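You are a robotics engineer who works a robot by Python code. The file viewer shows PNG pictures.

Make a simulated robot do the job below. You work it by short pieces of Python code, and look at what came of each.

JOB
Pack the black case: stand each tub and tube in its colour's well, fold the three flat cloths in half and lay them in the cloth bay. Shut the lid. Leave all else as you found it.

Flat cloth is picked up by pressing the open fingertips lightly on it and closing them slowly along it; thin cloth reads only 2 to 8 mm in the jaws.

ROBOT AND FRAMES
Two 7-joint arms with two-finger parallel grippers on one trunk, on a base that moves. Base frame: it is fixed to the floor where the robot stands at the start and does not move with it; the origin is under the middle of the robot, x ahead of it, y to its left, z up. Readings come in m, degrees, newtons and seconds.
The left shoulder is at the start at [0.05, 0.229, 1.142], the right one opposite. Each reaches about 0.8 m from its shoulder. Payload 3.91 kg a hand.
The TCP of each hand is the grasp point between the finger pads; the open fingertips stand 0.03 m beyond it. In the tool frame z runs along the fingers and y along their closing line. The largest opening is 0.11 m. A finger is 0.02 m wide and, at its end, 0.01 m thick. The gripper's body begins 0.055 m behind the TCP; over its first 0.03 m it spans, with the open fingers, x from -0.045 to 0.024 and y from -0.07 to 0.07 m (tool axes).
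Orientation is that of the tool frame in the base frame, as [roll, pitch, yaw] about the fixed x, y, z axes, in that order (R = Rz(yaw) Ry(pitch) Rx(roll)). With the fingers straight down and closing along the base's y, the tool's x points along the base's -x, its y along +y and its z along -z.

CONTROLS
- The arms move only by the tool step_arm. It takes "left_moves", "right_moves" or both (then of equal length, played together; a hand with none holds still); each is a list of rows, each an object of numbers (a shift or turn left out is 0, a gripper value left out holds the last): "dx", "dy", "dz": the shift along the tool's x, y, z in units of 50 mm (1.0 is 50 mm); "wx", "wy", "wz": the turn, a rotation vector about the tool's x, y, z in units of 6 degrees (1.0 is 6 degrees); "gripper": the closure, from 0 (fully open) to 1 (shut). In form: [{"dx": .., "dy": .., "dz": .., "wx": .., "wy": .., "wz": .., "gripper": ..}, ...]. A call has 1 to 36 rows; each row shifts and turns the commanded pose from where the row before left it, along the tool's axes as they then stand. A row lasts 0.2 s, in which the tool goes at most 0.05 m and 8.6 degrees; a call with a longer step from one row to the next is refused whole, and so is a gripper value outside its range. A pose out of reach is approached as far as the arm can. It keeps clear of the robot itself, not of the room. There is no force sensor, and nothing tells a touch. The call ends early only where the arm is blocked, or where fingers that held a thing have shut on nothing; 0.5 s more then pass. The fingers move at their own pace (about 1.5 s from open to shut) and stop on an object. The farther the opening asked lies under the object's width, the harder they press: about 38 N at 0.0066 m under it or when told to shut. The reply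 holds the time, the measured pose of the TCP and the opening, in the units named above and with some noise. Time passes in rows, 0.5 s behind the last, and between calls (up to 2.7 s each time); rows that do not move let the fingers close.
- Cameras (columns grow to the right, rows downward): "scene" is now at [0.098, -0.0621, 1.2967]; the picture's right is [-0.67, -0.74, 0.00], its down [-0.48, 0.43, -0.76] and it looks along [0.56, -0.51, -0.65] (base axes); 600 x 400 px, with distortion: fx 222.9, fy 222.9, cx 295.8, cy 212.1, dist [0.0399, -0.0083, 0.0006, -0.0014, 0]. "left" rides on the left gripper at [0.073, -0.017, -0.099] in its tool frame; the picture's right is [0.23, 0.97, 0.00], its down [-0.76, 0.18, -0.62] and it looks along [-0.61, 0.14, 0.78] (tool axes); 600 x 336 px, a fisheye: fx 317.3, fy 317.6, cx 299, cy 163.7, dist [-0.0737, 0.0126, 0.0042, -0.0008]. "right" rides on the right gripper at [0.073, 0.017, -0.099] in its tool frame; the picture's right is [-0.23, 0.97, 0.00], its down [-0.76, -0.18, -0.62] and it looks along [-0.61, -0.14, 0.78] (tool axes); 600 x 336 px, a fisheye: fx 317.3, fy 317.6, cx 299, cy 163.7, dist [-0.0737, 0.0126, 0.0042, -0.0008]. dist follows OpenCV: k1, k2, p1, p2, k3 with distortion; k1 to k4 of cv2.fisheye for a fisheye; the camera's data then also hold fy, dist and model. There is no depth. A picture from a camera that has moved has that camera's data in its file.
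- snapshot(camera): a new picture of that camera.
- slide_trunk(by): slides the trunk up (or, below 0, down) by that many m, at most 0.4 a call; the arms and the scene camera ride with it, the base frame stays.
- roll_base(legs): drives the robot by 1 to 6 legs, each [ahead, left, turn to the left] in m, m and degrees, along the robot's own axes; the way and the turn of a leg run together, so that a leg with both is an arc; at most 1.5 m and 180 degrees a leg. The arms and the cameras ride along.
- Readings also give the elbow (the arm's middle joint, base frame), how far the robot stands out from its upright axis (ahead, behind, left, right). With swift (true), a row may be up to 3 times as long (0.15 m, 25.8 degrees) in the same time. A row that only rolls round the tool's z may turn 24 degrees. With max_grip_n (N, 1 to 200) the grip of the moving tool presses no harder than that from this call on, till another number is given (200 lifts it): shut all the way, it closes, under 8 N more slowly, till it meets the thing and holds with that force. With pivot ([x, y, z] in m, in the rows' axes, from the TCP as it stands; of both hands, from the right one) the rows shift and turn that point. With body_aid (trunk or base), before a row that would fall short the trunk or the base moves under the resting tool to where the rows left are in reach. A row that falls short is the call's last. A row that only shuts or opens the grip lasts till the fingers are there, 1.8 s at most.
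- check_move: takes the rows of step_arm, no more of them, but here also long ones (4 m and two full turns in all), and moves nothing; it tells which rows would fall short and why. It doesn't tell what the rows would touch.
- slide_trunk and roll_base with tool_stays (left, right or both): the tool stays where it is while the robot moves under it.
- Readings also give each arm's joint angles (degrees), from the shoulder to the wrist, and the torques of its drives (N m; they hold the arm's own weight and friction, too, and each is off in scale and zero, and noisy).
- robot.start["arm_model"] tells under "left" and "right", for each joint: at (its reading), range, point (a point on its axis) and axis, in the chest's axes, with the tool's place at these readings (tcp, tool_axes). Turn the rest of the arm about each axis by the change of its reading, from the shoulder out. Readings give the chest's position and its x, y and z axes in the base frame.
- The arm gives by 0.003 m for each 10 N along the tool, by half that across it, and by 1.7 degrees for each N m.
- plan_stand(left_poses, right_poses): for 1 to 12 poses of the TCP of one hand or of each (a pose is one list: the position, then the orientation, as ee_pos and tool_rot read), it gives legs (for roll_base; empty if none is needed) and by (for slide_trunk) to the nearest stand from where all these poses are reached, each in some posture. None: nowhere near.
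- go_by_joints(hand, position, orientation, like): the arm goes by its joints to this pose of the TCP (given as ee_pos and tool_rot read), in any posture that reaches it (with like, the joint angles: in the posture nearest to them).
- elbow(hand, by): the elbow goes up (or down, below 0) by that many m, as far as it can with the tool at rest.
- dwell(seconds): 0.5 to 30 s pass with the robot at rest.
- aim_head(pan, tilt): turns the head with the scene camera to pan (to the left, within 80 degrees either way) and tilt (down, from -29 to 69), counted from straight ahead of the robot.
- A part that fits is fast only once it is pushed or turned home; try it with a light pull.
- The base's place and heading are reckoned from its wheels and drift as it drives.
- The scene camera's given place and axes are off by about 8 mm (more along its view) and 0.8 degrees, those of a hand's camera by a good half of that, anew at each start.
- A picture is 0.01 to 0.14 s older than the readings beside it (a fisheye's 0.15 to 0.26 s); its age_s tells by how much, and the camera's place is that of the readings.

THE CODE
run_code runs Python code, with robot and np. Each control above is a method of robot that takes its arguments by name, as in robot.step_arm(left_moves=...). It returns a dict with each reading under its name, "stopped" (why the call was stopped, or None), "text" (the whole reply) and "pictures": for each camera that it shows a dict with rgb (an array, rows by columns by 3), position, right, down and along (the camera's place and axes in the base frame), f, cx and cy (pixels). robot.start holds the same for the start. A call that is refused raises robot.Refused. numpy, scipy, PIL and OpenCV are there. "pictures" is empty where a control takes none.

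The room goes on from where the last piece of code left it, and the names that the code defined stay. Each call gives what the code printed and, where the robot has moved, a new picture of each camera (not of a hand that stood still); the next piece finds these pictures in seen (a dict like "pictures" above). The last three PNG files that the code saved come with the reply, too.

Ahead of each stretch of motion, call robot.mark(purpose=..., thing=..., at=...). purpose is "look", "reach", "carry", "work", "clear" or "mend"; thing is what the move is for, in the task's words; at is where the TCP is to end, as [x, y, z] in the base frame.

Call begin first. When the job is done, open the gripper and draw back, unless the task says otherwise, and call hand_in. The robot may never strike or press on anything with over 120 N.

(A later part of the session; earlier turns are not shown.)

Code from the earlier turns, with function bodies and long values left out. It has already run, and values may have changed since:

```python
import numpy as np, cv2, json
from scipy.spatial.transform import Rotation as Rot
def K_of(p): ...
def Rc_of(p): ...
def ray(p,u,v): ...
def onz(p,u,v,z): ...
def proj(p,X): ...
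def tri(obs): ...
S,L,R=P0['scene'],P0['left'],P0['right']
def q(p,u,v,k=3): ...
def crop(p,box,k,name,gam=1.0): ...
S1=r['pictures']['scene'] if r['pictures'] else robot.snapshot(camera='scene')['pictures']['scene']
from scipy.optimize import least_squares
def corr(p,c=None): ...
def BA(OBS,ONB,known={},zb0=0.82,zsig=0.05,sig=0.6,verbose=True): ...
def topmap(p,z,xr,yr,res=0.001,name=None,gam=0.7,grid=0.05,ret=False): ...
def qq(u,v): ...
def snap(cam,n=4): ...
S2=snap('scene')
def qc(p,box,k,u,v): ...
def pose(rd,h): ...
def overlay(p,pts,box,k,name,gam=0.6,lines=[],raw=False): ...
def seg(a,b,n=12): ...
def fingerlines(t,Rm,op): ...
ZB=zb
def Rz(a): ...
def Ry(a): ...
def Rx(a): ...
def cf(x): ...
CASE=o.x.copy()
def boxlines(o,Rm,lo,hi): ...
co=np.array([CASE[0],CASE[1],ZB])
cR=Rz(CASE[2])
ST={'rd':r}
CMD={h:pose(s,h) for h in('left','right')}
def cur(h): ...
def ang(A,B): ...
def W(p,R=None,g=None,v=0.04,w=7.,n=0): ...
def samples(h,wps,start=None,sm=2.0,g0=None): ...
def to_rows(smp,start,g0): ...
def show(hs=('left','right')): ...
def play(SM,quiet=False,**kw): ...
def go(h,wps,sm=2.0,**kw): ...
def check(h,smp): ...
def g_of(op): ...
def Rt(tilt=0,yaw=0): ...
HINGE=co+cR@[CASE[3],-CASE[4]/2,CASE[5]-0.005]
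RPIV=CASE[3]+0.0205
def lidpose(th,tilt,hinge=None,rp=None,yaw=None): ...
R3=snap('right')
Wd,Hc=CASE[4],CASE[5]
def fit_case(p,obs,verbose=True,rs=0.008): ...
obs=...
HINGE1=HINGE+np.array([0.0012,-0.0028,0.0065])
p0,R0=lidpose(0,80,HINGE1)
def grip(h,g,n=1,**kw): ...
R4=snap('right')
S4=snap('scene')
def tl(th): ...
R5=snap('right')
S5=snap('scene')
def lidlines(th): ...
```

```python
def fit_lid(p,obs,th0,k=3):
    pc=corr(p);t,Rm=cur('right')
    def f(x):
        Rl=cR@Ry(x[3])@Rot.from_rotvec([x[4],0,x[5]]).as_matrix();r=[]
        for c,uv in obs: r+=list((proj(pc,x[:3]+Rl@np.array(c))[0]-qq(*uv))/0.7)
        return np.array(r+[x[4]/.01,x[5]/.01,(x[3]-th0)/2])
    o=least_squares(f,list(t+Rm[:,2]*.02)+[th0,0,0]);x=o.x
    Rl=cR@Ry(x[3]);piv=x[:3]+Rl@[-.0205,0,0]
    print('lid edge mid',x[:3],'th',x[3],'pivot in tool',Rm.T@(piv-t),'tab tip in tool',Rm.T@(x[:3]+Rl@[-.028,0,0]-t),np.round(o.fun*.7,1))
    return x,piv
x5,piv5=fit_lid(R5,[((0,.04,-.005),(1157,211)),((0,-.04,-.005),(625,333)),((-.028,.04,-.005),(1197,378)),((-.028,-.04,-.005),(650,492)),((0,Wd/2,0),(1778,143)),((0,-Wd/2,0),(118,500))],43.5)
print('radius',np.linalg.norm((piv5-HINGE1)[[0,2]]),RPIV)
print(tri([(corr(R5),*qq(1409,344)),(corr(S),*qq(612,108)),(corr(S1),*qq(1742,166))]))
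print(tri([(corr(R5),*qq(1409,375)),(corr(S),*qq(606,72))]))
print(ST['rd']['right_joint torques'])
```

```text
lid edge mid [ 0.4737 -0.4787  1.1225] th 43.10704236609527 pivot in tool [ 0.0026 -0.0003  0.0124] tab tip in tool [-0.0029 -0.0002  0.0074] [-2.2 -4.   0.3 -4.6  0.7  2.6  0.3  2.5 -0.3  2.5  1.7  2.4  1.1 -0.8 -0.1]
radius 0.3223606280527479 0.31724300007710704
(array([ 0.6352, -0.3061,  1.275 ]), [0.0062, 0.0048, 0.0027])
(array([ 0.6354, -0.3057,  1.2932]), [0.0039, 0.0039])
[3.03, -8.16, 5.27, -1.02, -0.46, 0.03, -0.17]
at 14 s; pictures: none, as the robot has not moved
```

```python
for Lt,gap in((.025,0),(.024,.0),(.026,.002)):
    x5,piv5=fit_lid(R5,[((-gap,.04,-.005),(1157,211)),((-gap,-.04,-.005),(625,333)),((-Lt,.04,-.005),(1197,378)),((-Lt,-.04,-.005),(650,492)),((0,Wd/2,0),(1778,143)),((0,-Wd/2,0),(118,500))],43.5)
    print('radius',np.linalg.norm((piv5-HINGE1)[[0,2]]),RPIV)
t,Rm=cur('right');x5,piv5=fit_lid(R5,[((0,.04,-.005),(1157,211)),((0,-.04,-.005),(625,333)),((-.025,.04,-.005),(1197,378)),((-.025,-.04,-.005),(650,492)),((0,Wd/2,0),(1778,143)),((0,-Wd/2,0),(118,500))],43.5)
overlay(R5,[],(150,40,480,240),5,'a.png',0.5,fingerlines(t,Rm,.08)+boxlines(x5[:3],cR@Ry(x5[3]),(-.025,-.04,-.005),(0,.04,.005)));
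crop(S5,(335,150,405,200),18,'b.png',0.6)
```

```text
lid edge mid [ 0.4722 -0.4786  1.1225] th 48.43243105644519 pivot in tool [ 0.0014 -0.0002  0.0123] tab tip in tool [-0.0046 -0.0002  0.0078] [-1.  -1.6 -0.3 -1.9 -0.6 -0.5  0.8 -0.8  1.3  3.4  0.8  3.9  1.2 -0.8  1.7]
radius 0.3233757149065834 0.31724300007710704
lid edge mid [ 0.4717 -0.4786  1.1226] th 49.55647206134015 pivot in tool [ 0.001  -0.0002  0.0122] tab tip in tool [-0.0051 -0.0002  0.0078] [-0.7 -0.8 -0.4 -1.  -0.9 -1.7  0.7 -1.9  1.7  3.9  0.6  4.4  1.2 -0.7  2.1]
radius 0.32374099562082664 0.31724300007710704
lid edge mid [ 0.4727 -0.4786  1.1215] th 47.6173787613952 pivot in tool [ 0.0026 -0.0002  0.0126] tab tip in tool [-0.0033 -0.0002  0.008 ] [-0.4  0.  -0.2 -0.4 -0.4 -1.1  0.2 -1.2  1.   1.8  0.4  2.2  1.2 -0.7  1.4]
radius 0.3223068634543795 0.31724300007710704
lid edge mid [ 0.4722 -0.4786  1.1225] th 48.43243105644519 pivot in tool [ 0.0014 -0.0002  0.0123] tab tip in tool [-0.0046 -0.0002  0.0078] [-1.  -1.6 -0.3 -1.9 -0.6 -0.5  0.8 -0.8  1.3  3.4  0.8  3.9  1.2 -0.8  1.7]
at 14 s; pictures: a.png, b.png
```

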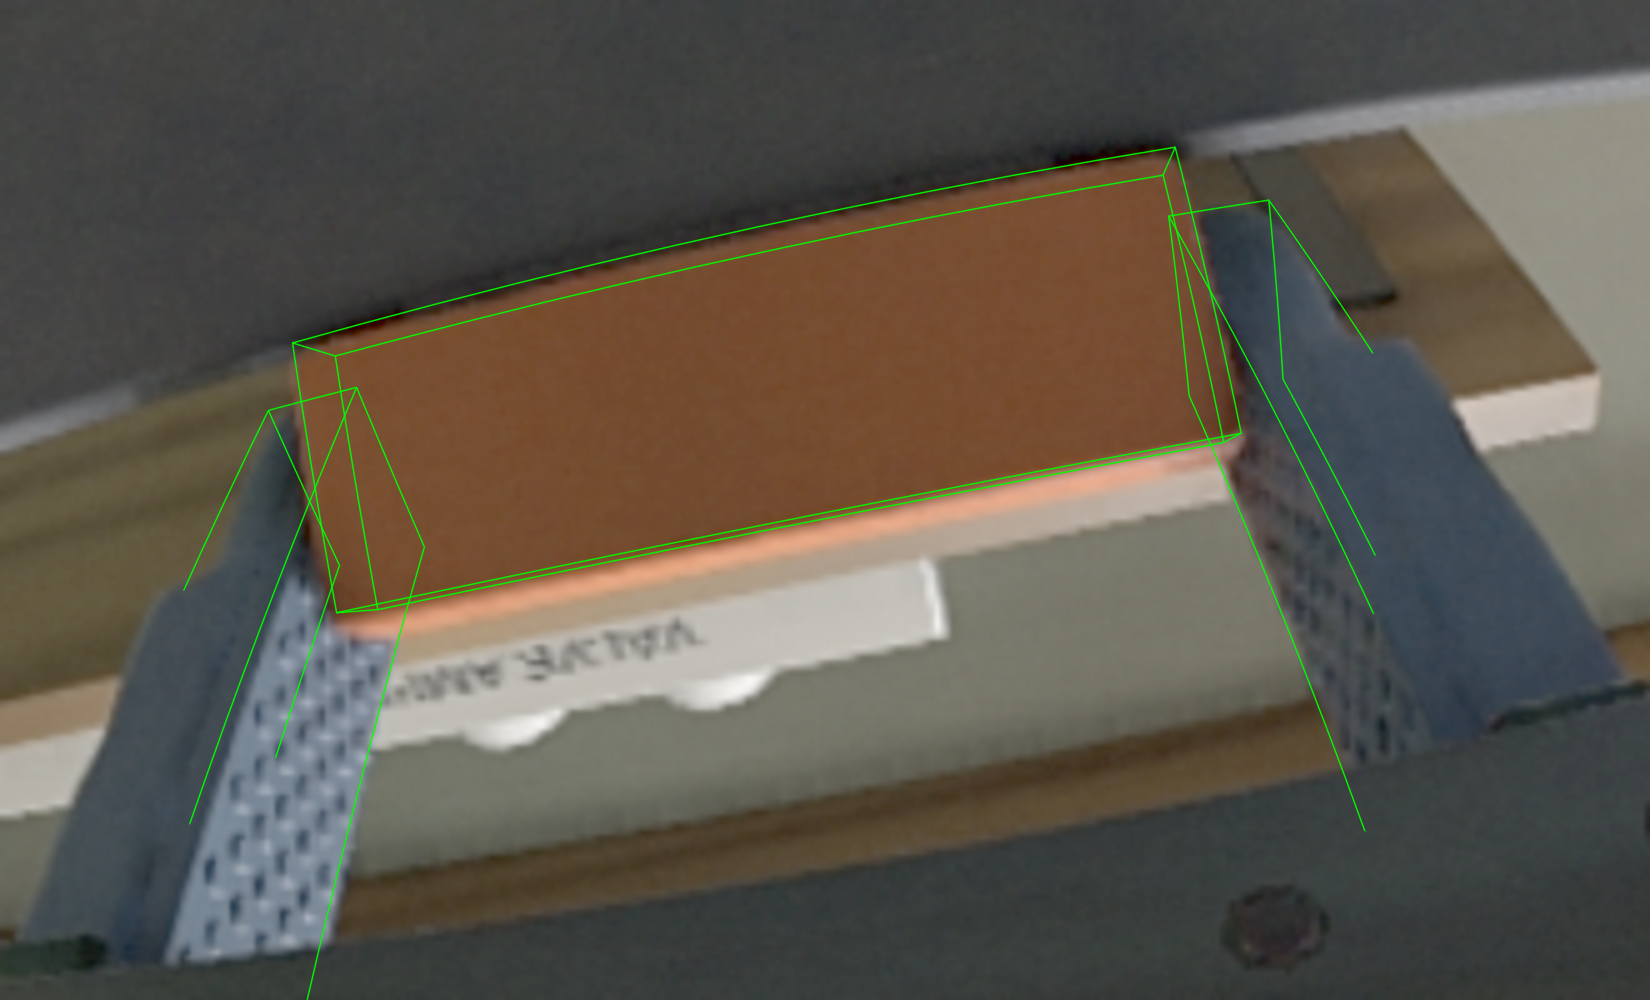

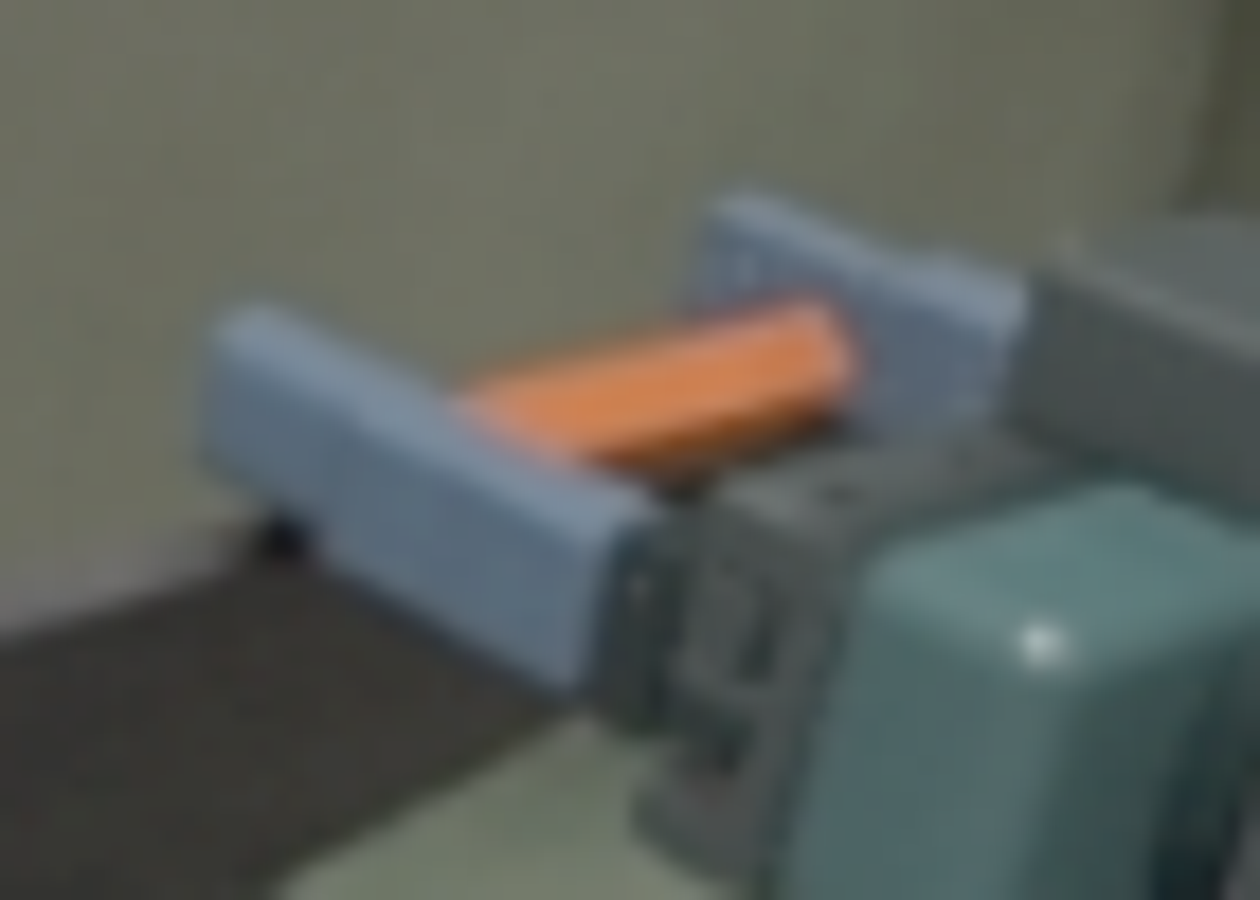

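```python
def lidpose2(th,tilt,rp,pt,hinge=None):
    hinge=HINGE1 if hinge is None else hinge
    piv=hinge+cR@[-rp*np.cos(np.radians(th)),0,rp*np.sin(np.radians(th))]
    Rm=Rt(tilt,CASE[2]);return piv-Rm@np.array(pt),Rm
def tl2(th): return np.interp(th,[43.5,85],[94.6,109])
print(lidpose2(43.6,94.6,.3225,[.002,0,.0125])[0],CMD['right'][0])
go('right',[W(*lidpose2(th,tl2(th),.3225,[.002,0,.0125]),v=0.025) for th in np.arange(46,85.1,3)])
R6=snap('right');S6=snap('scene')
crop(R6,(0,0,600,336),3,'a.png',0.5);overlay(S6,[],(210,70,460,320),5,'b.png',0.6,lidlines(85));
```

```text
[ 0.4469 -0.4793  1.1383] [ 0.4488 -0.4794  1.1377]
right [ 0.6519 -0.4838  1.2378] [1.1, 71.0, -1.3] op 0.0801 q [115.1, 67.9, -118.6, 80.5, -51.9, -25.5, 150.5] elb [0.175, -0.5089, 1.19] | err mm [-0.4  2.5  3.8] 0.55
t 16.5 chest [-0.0006, 0.0007, 1.1417] stopped None
at 16 s; pictures: scene, right, a.png, b.png
```

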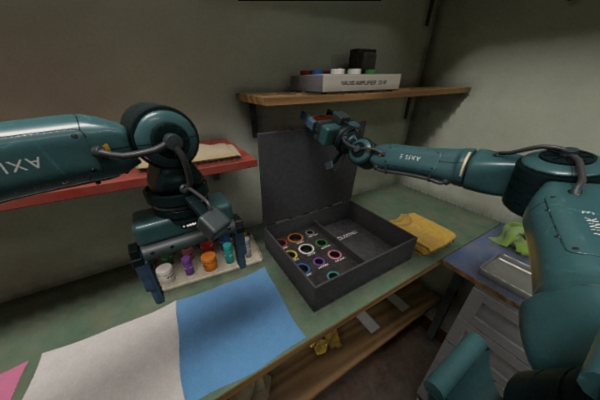

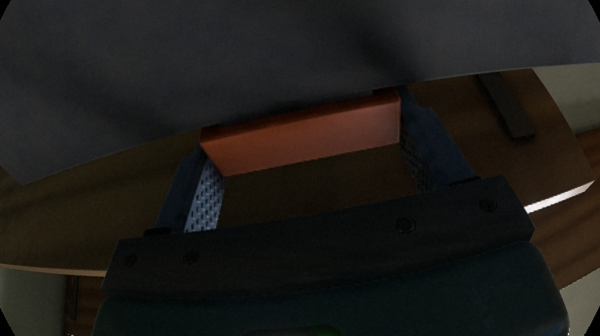

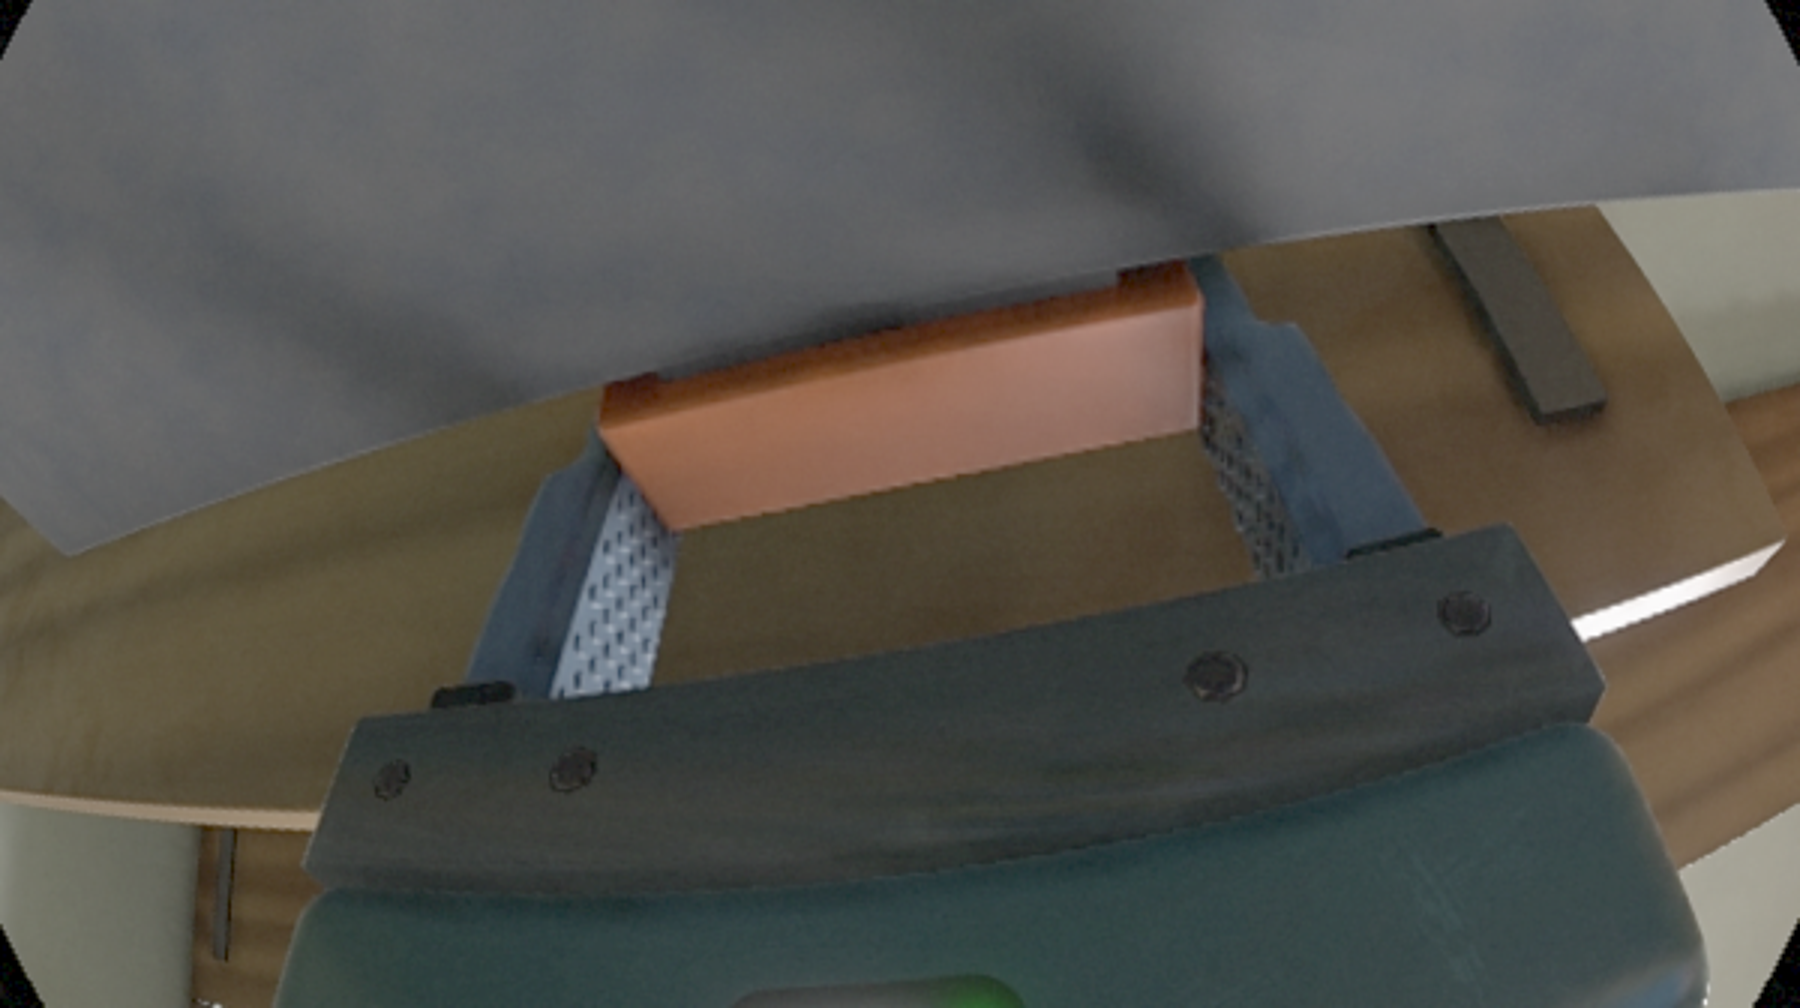

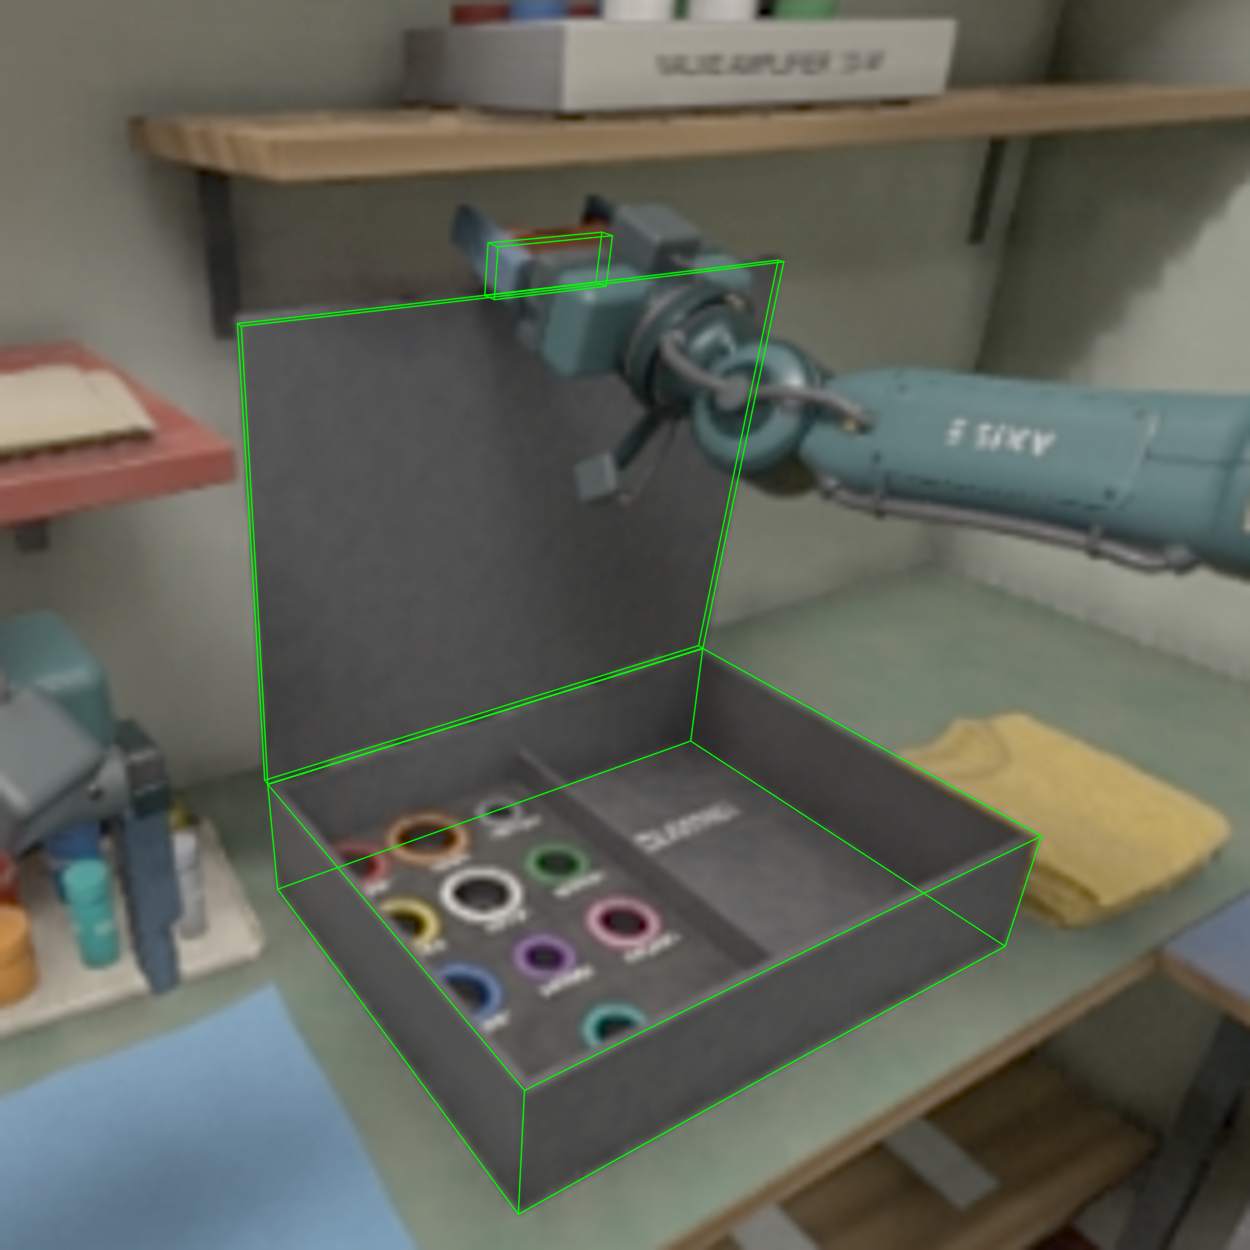

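```python
x6,piv6=fit_lid(R6,[((-.001,.04,-.005),(1202,303)),((-.001,-.04,-.005),(600,430)),((-.026,.04,-.005),(1201,428)),((-.026,-.04,-.005),(673,532)),((0,-Wd/2,0),(72,555))],85)
print('radius',np.linalg.norm((piv6-HINGE1)[[0,2]]),np.degrees(np.arctan2((piv6-HINGE1)[2],-(piv6-HINGE1)[0])))
print(ST['rd']['right_joint torques'])
print(tri([(corr(R6),*qq(1785,540)),(corr(R5),*qq(1409,344))]))
print(tri([(corr(R6),*qq(1606,403)),(corr(R5),*qq(1287,297))]))
for thm in(95,100,105):
    print(thm,check('right',samples('right',[W(*lidpose2(th,109,.326,[0,0,.0105]),v=0.02) for th in np.arange(88,thm+.1,2)])))
```

```text
lid edge mid [ 0.6613 -0.4836  1.2206] th 86.18917978368556 pivot in tool [-0.0005  0.0006  0.0086] tab tip in tool [-0.0077  0.0006  0.0106] [ 0.5  0.1 -0.3 -0.7 -0.2  0.6 -0.4 -0.5  0.8  0.7  1.   0.9  0.4]
radius 0.32777538369056086 84.2221587641951
[7.65, -2.49, 4.02, -3.04, 0.3, -0.39, -0.17]
(array([ 0.6291, -0.3127,  1.2764]), [0.0004, 0.0004])
(array([ 0.6635, -0.3549,  1.2694]), [0.0004, 0.0004])
95 every row is in reach
100 every row is in reach
105 every row is in reach
at 16 s; pictures: scene
```

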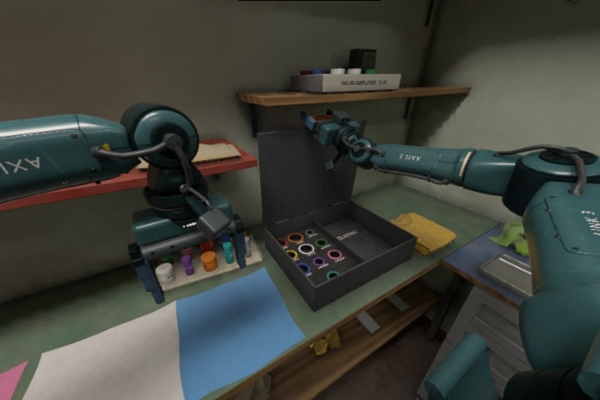

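```python
go('right',[W(*lidpose2(th,109,.327,[-.0005,0,.0086]),v=0.016) for th in np.arange(86,98.1,2)])
R7=snap('right');S7=snap('scene')
print(ST['rd']['right_joint torques'])
crop(R7,(0,0,600,336),3,'a.png',0.5);overlay(S7,[],(210,70,460,320),5,'b.png',0.6,lidlines(98));
```

```text
right [ 0.7319 -0.4869  1.2347] [1.3, 71.2, -0.5] op 0.0801 q [96.5, 52.9, -96.2, 53.5, -78.9, -17.4, 172.7] elb [0.252, -0.464, 1.164] | err mm [ 1.5  2.  -0.8] 0.51
t 18.2 chest [0.0002, 0.0005, 1.143] stopped None
[14.0, 0.82, 5.3, -2.72, -0.02, -1.28, -0.15]
at 18 s; pictures: scene, right, a.png, b.png
```

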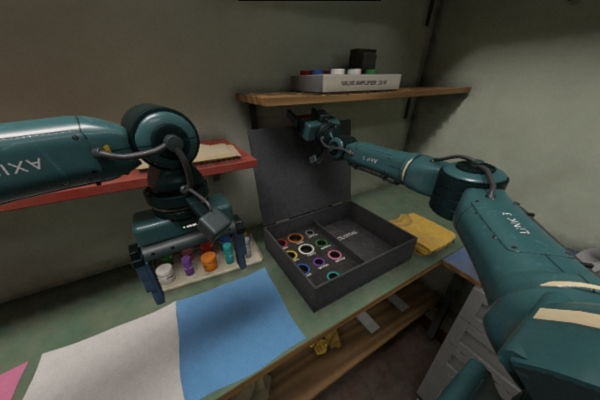

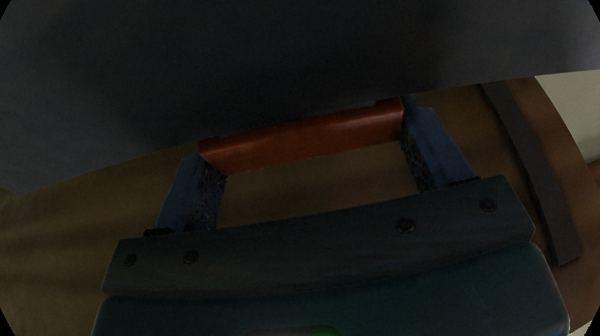

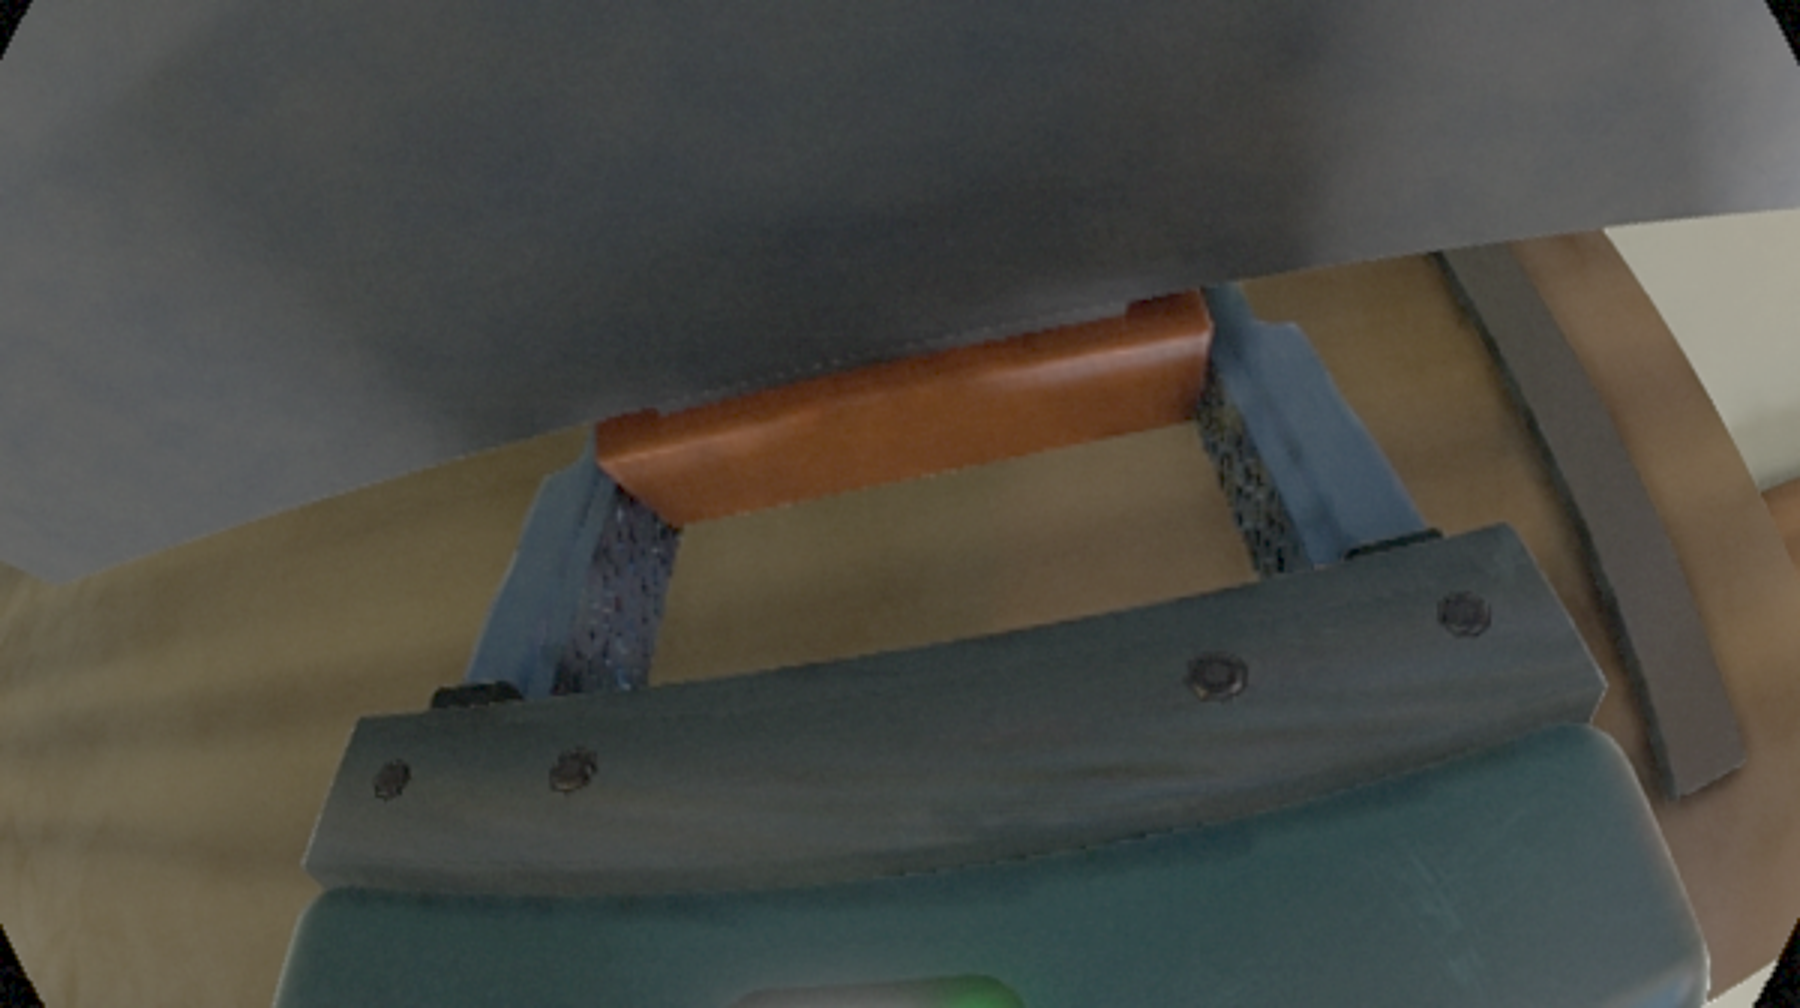

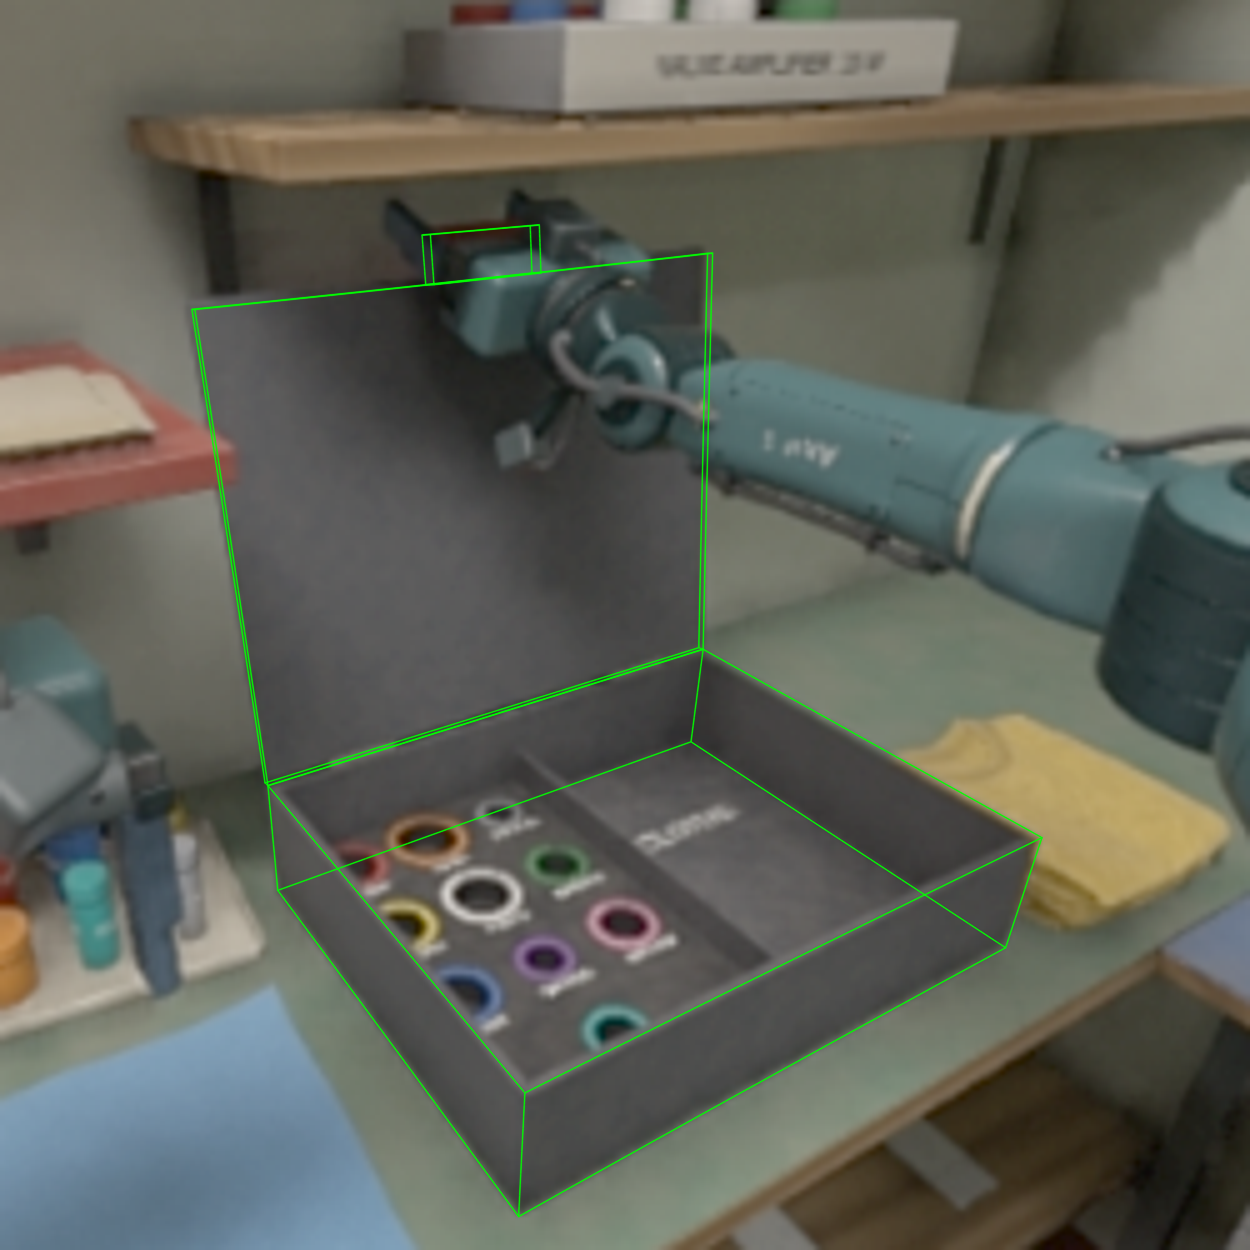

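```python
LIDOPEN=(CMD['right'][0].copy(),CMD['right'][1].copy())
robot.mark(purpose="clear",thing="the case's lid",at=[0.5,-0.42,1.1])
grip('right',g_of(0.1))
R8=snap('right');S8=snap('scene')
crop(R8,(0,0,600,336),3,'a.png',0.5);overlay(S8,[],(210,70,460,320),5,'b.png',0.6,lidlines(99));
```

```text
right [ 0.731  -0.4898  1.2352] [0.5, 70.8, -1.7] op 0.1 q [96.4, 53.0, -96.0, 53.5, -78.3, -17.8, 171.6] elb [0.252, -0.4642, 1.163] | err mm [ 0.6 -0.9 -0.3] 0.36
t 19.0 chest [-0.0, 0.0, 1.1429] stopped None
at 19 s; pictures: scene, right, a.png, b.png
```

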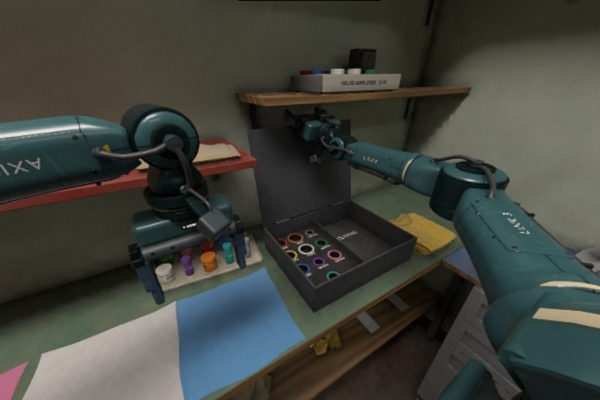

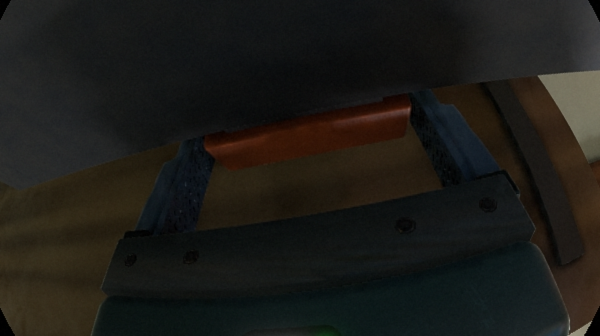

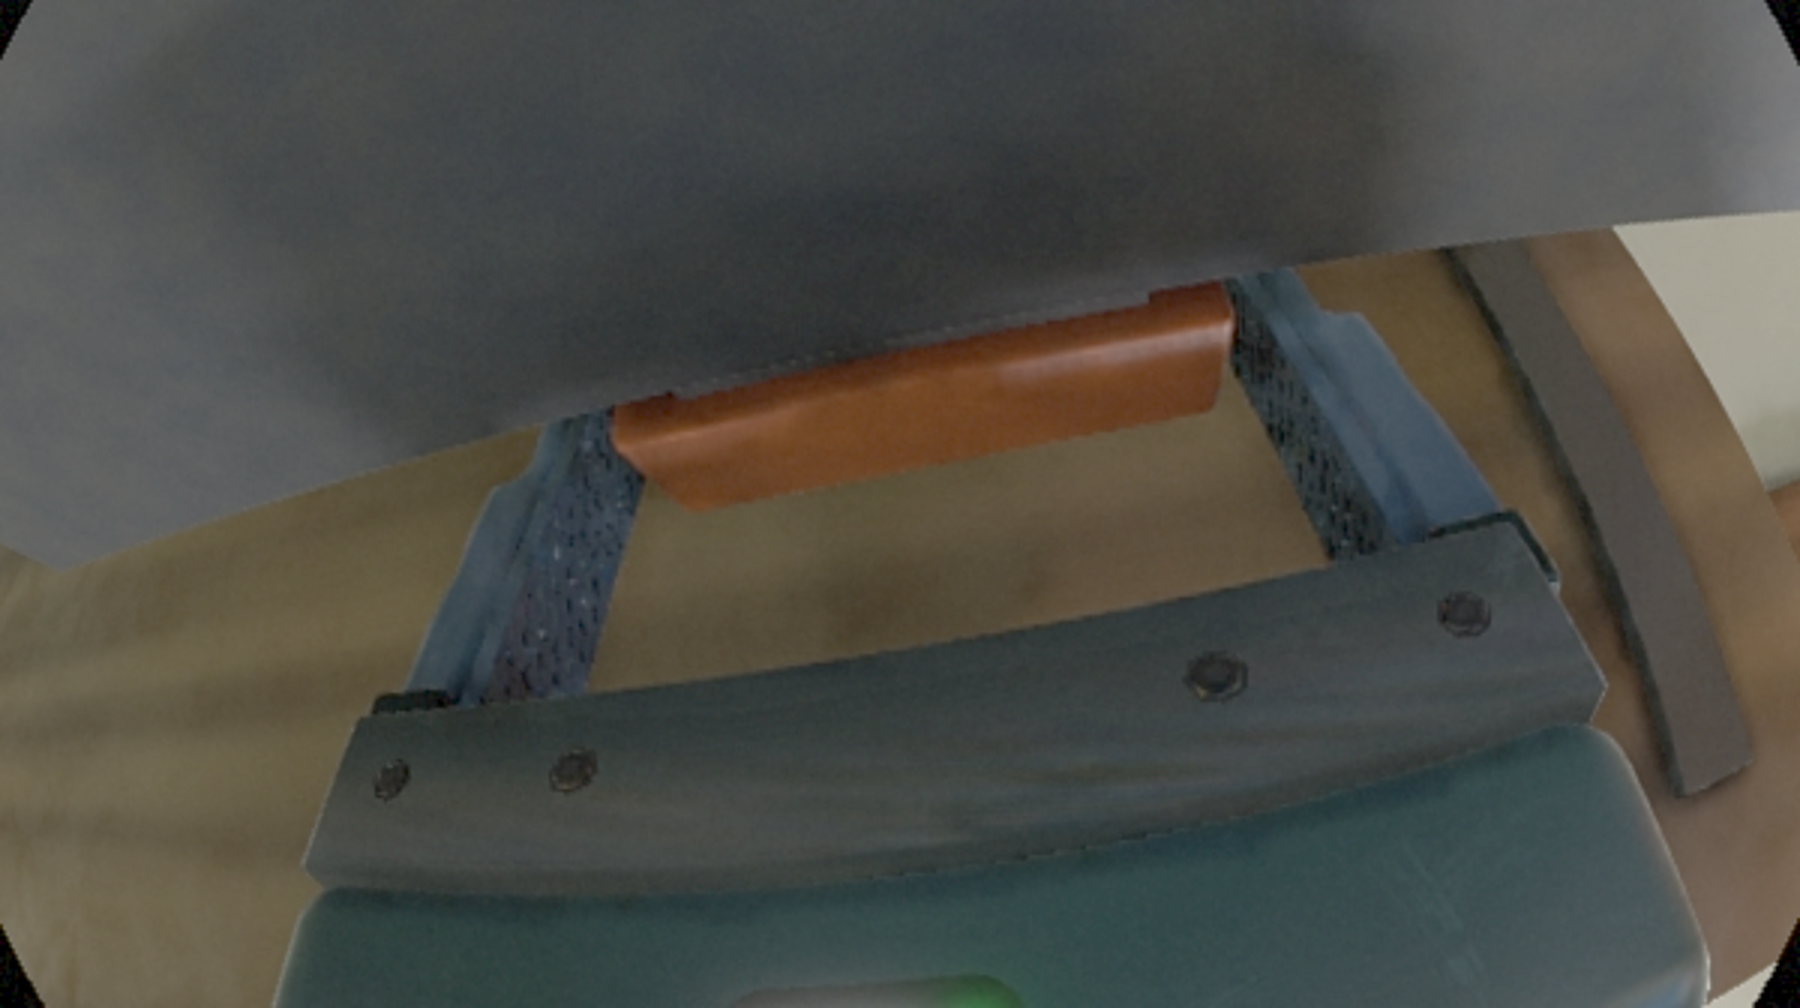

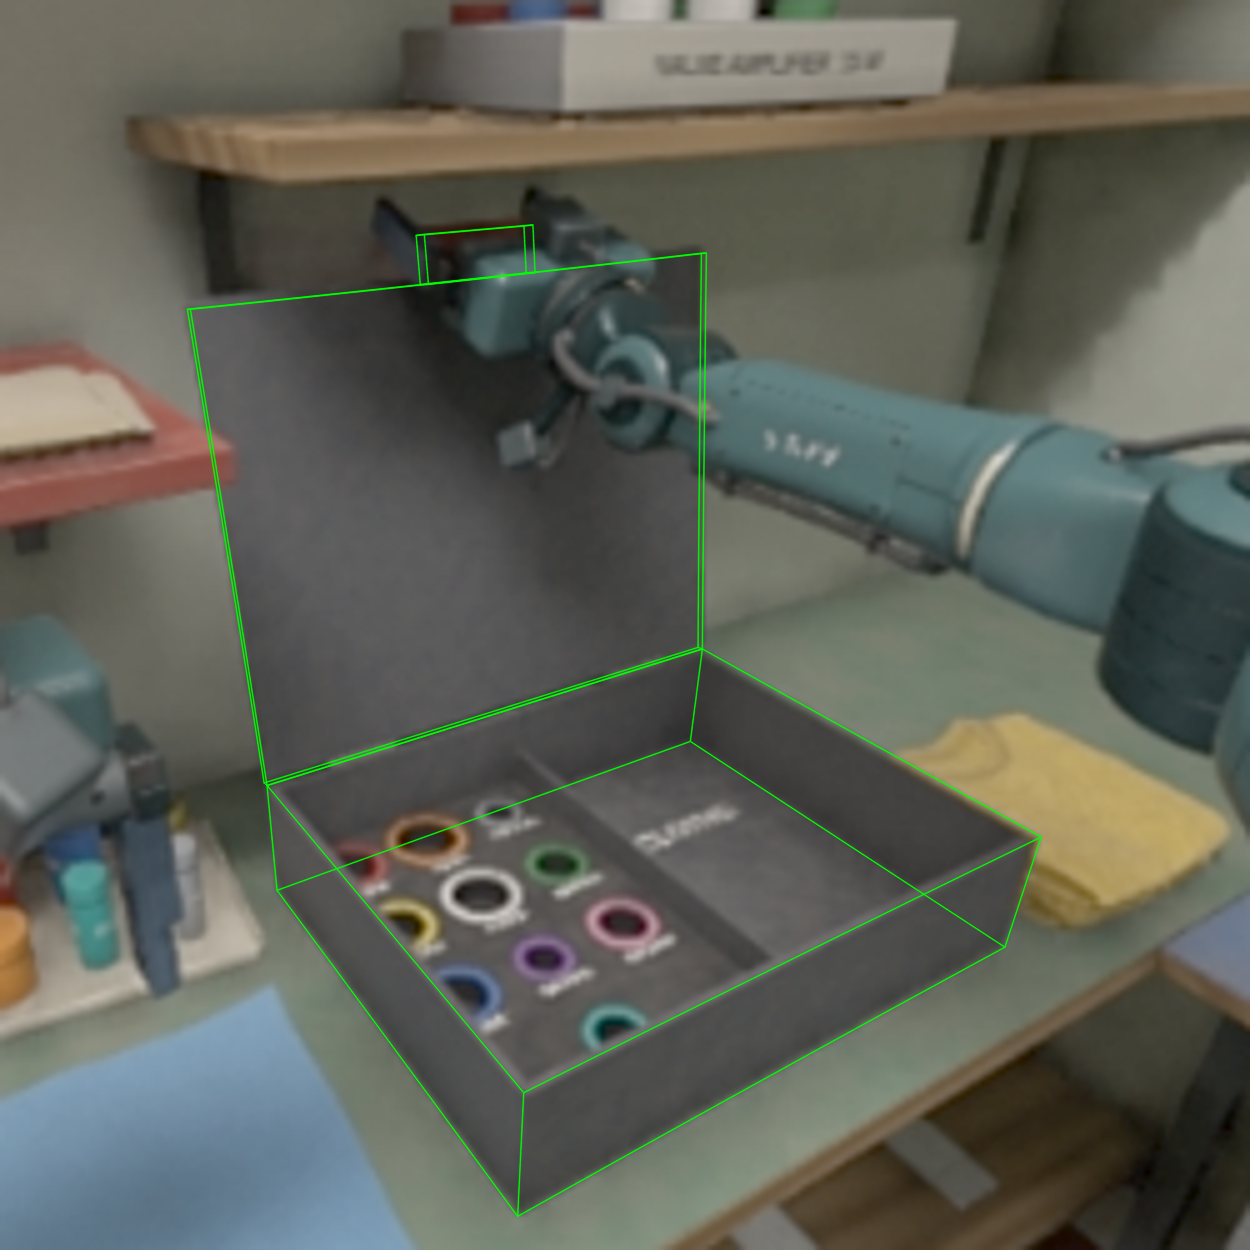

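```python
def RF(tilt,yaw=0,roll=-180): return Rt(tilt,yaw)@Rz(roll)
S8=snap('scene',8)
topmap(S8,0.845,(0.38,0.72),(-0.70,-0.26),0.00035,'a.png',grid=0.05,gam=0.6)
# tray items: top centre (S2,S1) and base front point
def cyl_lines(c,z0,h,r):
    a=np.linspace(0,2*np.pi,25);ring=lambda z:np.stack([c[0]+r*np.cos(a),c[1]+r*np.sin(a),np.full(25,z)],1)
    return [ring(z0),ring(z0+h)]
b2=(185,20);b1=(315,180);b0=(90,160)
top={'green':[qc(S1,b1,12,378,168),qc(S,b0,9,240,520)],'pink':[qc(S2,b2,11,455,335),qc(S,b0,9,478,485)],'red':[qc(S2,b2,11,667,192),qc(S,b0,9,643,362)],'blue':[qc(S2,b2,11,908,170)],'yellow':[qc(S1,b1,12,1277,350)],
'white':[qc(S1,b1,12,322,352),qc(S,b0,9,277,705)],'purple':[qc(S2,b2,11,467,488),qc(S,b0,9,488,585)],'orange':[qc(S2,b2,11,730,513),qc(S1,b1,12,778,450),qc(S,b0,9,718,540)],'teal':[qc(S2,b2,11,957,380),qc(S1,b1,12,1050,432),qc(S,b0,9,885,422)],'grey':[qc(S1,b1,12,1326,476),qc(S,b0,9,1068,350)]}
base={'green':[],'white':[qc(S2,b2,11,300,800),qc(S1,b1,12,305,520)],'purple':[qc(S2,b2,11,535,748),qc(S,b0,9,560,740)],'orange':[qc(S2,b2,11,765,742),qc(S1,b1,12,742,628)],'teal':[qc(S2,b2,11,986,688),qc(S1,b1,12,980,662)],'grey':[qc(S2,b2,11,1203,647),qc(S1,b1,12,1232,710)],'yellow':[qc(S1,b1,12,1212,543)]}
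for n in top:
    print(n,[onz(corr(p),u,v,ZB+.003) for p,u,v in base.get(n,[])],'| top at z .89',[onz(corr(p),u,v,.89) for p,u,v in top[n]])
p0,R0=CMD['right']
back=p0-0.075*R0[:,2]
wR=[W(back,R0,v=0.03),W([0.58,-0.485,1.17],RF(100,-2,-12),w=8),W([0.50,-0.475,1.135],RF(80,-2,-65),w=8),W([0.43,-0.46,1.10],RF(58,-2,-122),w=8),W([0.375,-0.44,1.075],RF(40,-2,-180),w=8)]
smR=samples('right',wR);print(len(smR),check('right',smR))
smL=samples('left',[W([0.33,0.27,1.05],Rt(0,0),n=14)]);print(check('left',smL))
```

```text
green [] | top at z .89 [array([ 0.7788, -0.0033,  0.89  ]), array([ 0.7768, -0.0064,  0.89  ])]
pink [] | top at z .89 [array([ 0.7519, -0.0598,  0.89  ]), array([ 0.7472, -0.0628,  0.89  ])]
red [] | top at z .89 [array([ 0.7879, -0.1213,  0.89  ]), array([ 0.7794, -0.1203,  0.89  ])]
blue [] | top at z .89 [array([ 0.7761, -0.1795,  0.89  ])]
yellow [array([ 0.7432, -0.2327,  0.8231])] | top at z .89 [array([ 0.7396, -0.2271,  0.89  ])]
white [array([0.7035, 0.0119, 0.8231]), array([0.7024, 0.0046, 0.8231])] | top at z .89 [array([0.6898, 0.0071, 0.89  ]), array([0.6829, 0.0028, 0.89  ])]
purple [array([ 0.702 , -0.0481,  0.8231]), array([ 0.7011, -0.0466,  0.8231])] | top at z .89 [array([ 0.6976, -0.0499,  0.89  ]), array([ 0.6966, -0.0523,  0.89  ])]
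orange [array([ 0.6844, -0.1038,  0.8231]), array([ 0.6826, -0.1088,  0.8231])] | top at z .89 [array([ 0.6691, -0.1041,  0.89  ]), array([ 0.6727, -0.1027,  0.89  ]), array([ 0.6722, -0.1078,  0.89  ])]
teal [array([ 0.684 , -0.163 ,  0.8231]), array([ 0.6821, -0.1668,  0.8231])] | top at z .89 [array([ 0.6959, -0.1668,  0.89  ]), array([ 0.6934, -0.1672,  0.89  ]), array([ 0.6946, -0.1666,  0.89  ])]
grey [array([ 0.679 , -0.2209,  0.8231]), array([ 0.6772, -0.2251,  0.8231])] | top at z .89 [array([ 0.6892, -0.2277,  0.89  ]), array([ 0.6918, -0.227 ,  0.89  ])]
29 every row is in reach
every row is in reach
at 19 s; pictures: scene, a.png
```

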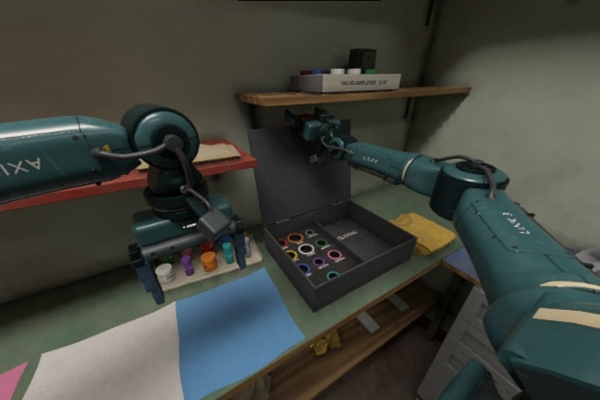

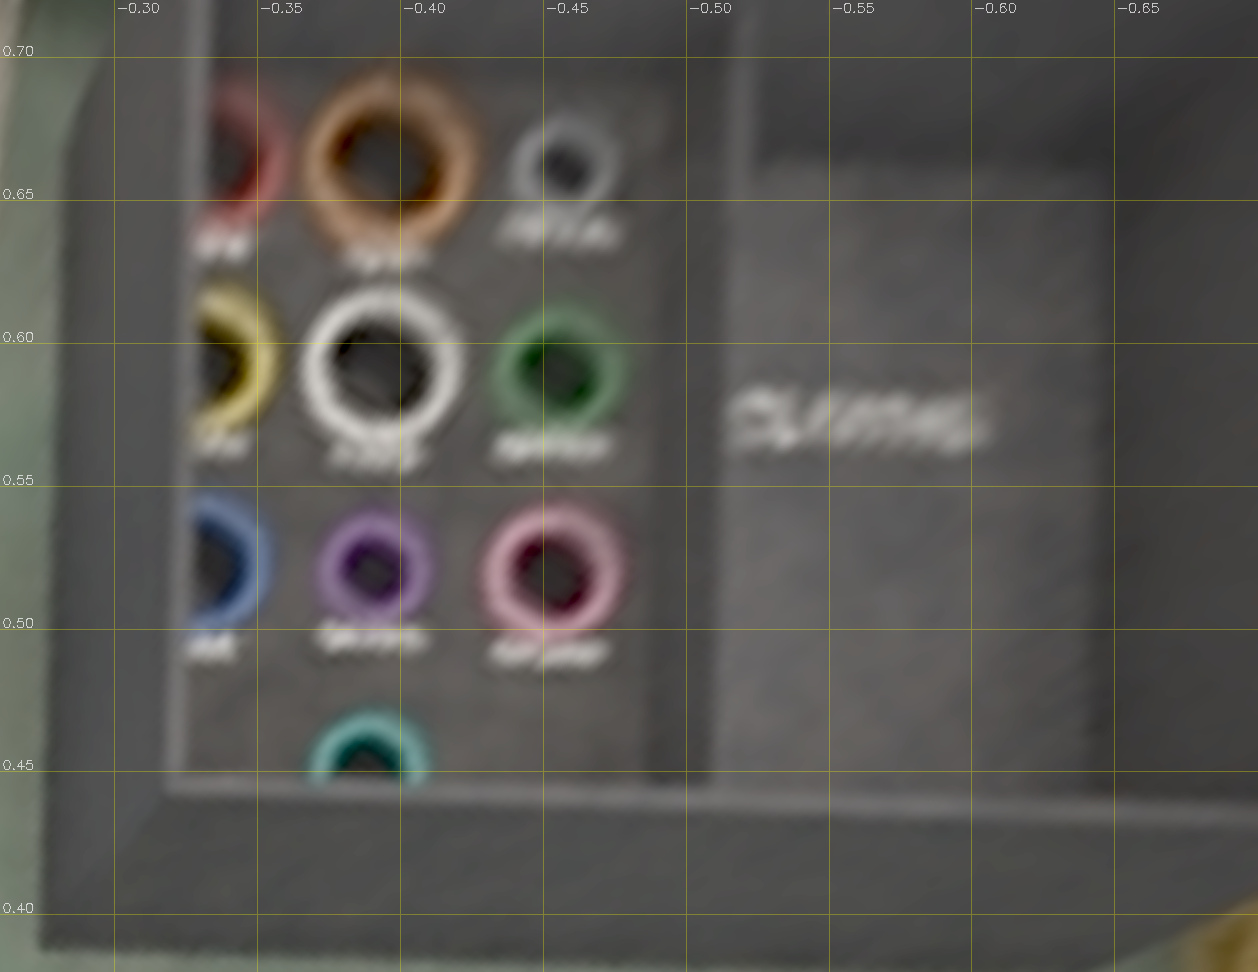

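```python
robot.mark(purpose="clear",thing="the case's lid",at=[0.375,-0.44,1.075])
play({'right':smR,'left':smL})
R9=snap('right');L9=snap('left');S9=snap('scene',8)
crop(R9,(0,0,600,336),3,'a.png',0.6);crop(S9,(0,0,600,400),3,'b.png',0.7)
print(ST['rd']['stands out'])
```

```text
right [ 0.3757 -0.4399  1.0752] [179.9, -40.0, -1.8] op 0.1 q [88.5, 107.0, -71.5, 128.5, 84.0, -66.7, -153.6] elb [-0.022, -0.5309, 1.1489] | err mm [0.7 0.1 0.2] 0.16
left [0.3303 0.2702 1.0503] [-179.8, 0.0, -179.8] op 0.11 q [110.4, 70.6, -91.0, 128.7, -73.0, 99.7, -120.3] elb [0.1641, 0.5151, 1.183] | err mm [0.3 0.2 0.3] 0.28
t 25.3 chest [0.0001, 0.0001, 1.1412] stopped None
[0.4, 0.3, 0.58, 0.59]
at 25 s; pictures: scene, right, left, a.png, b.png
```

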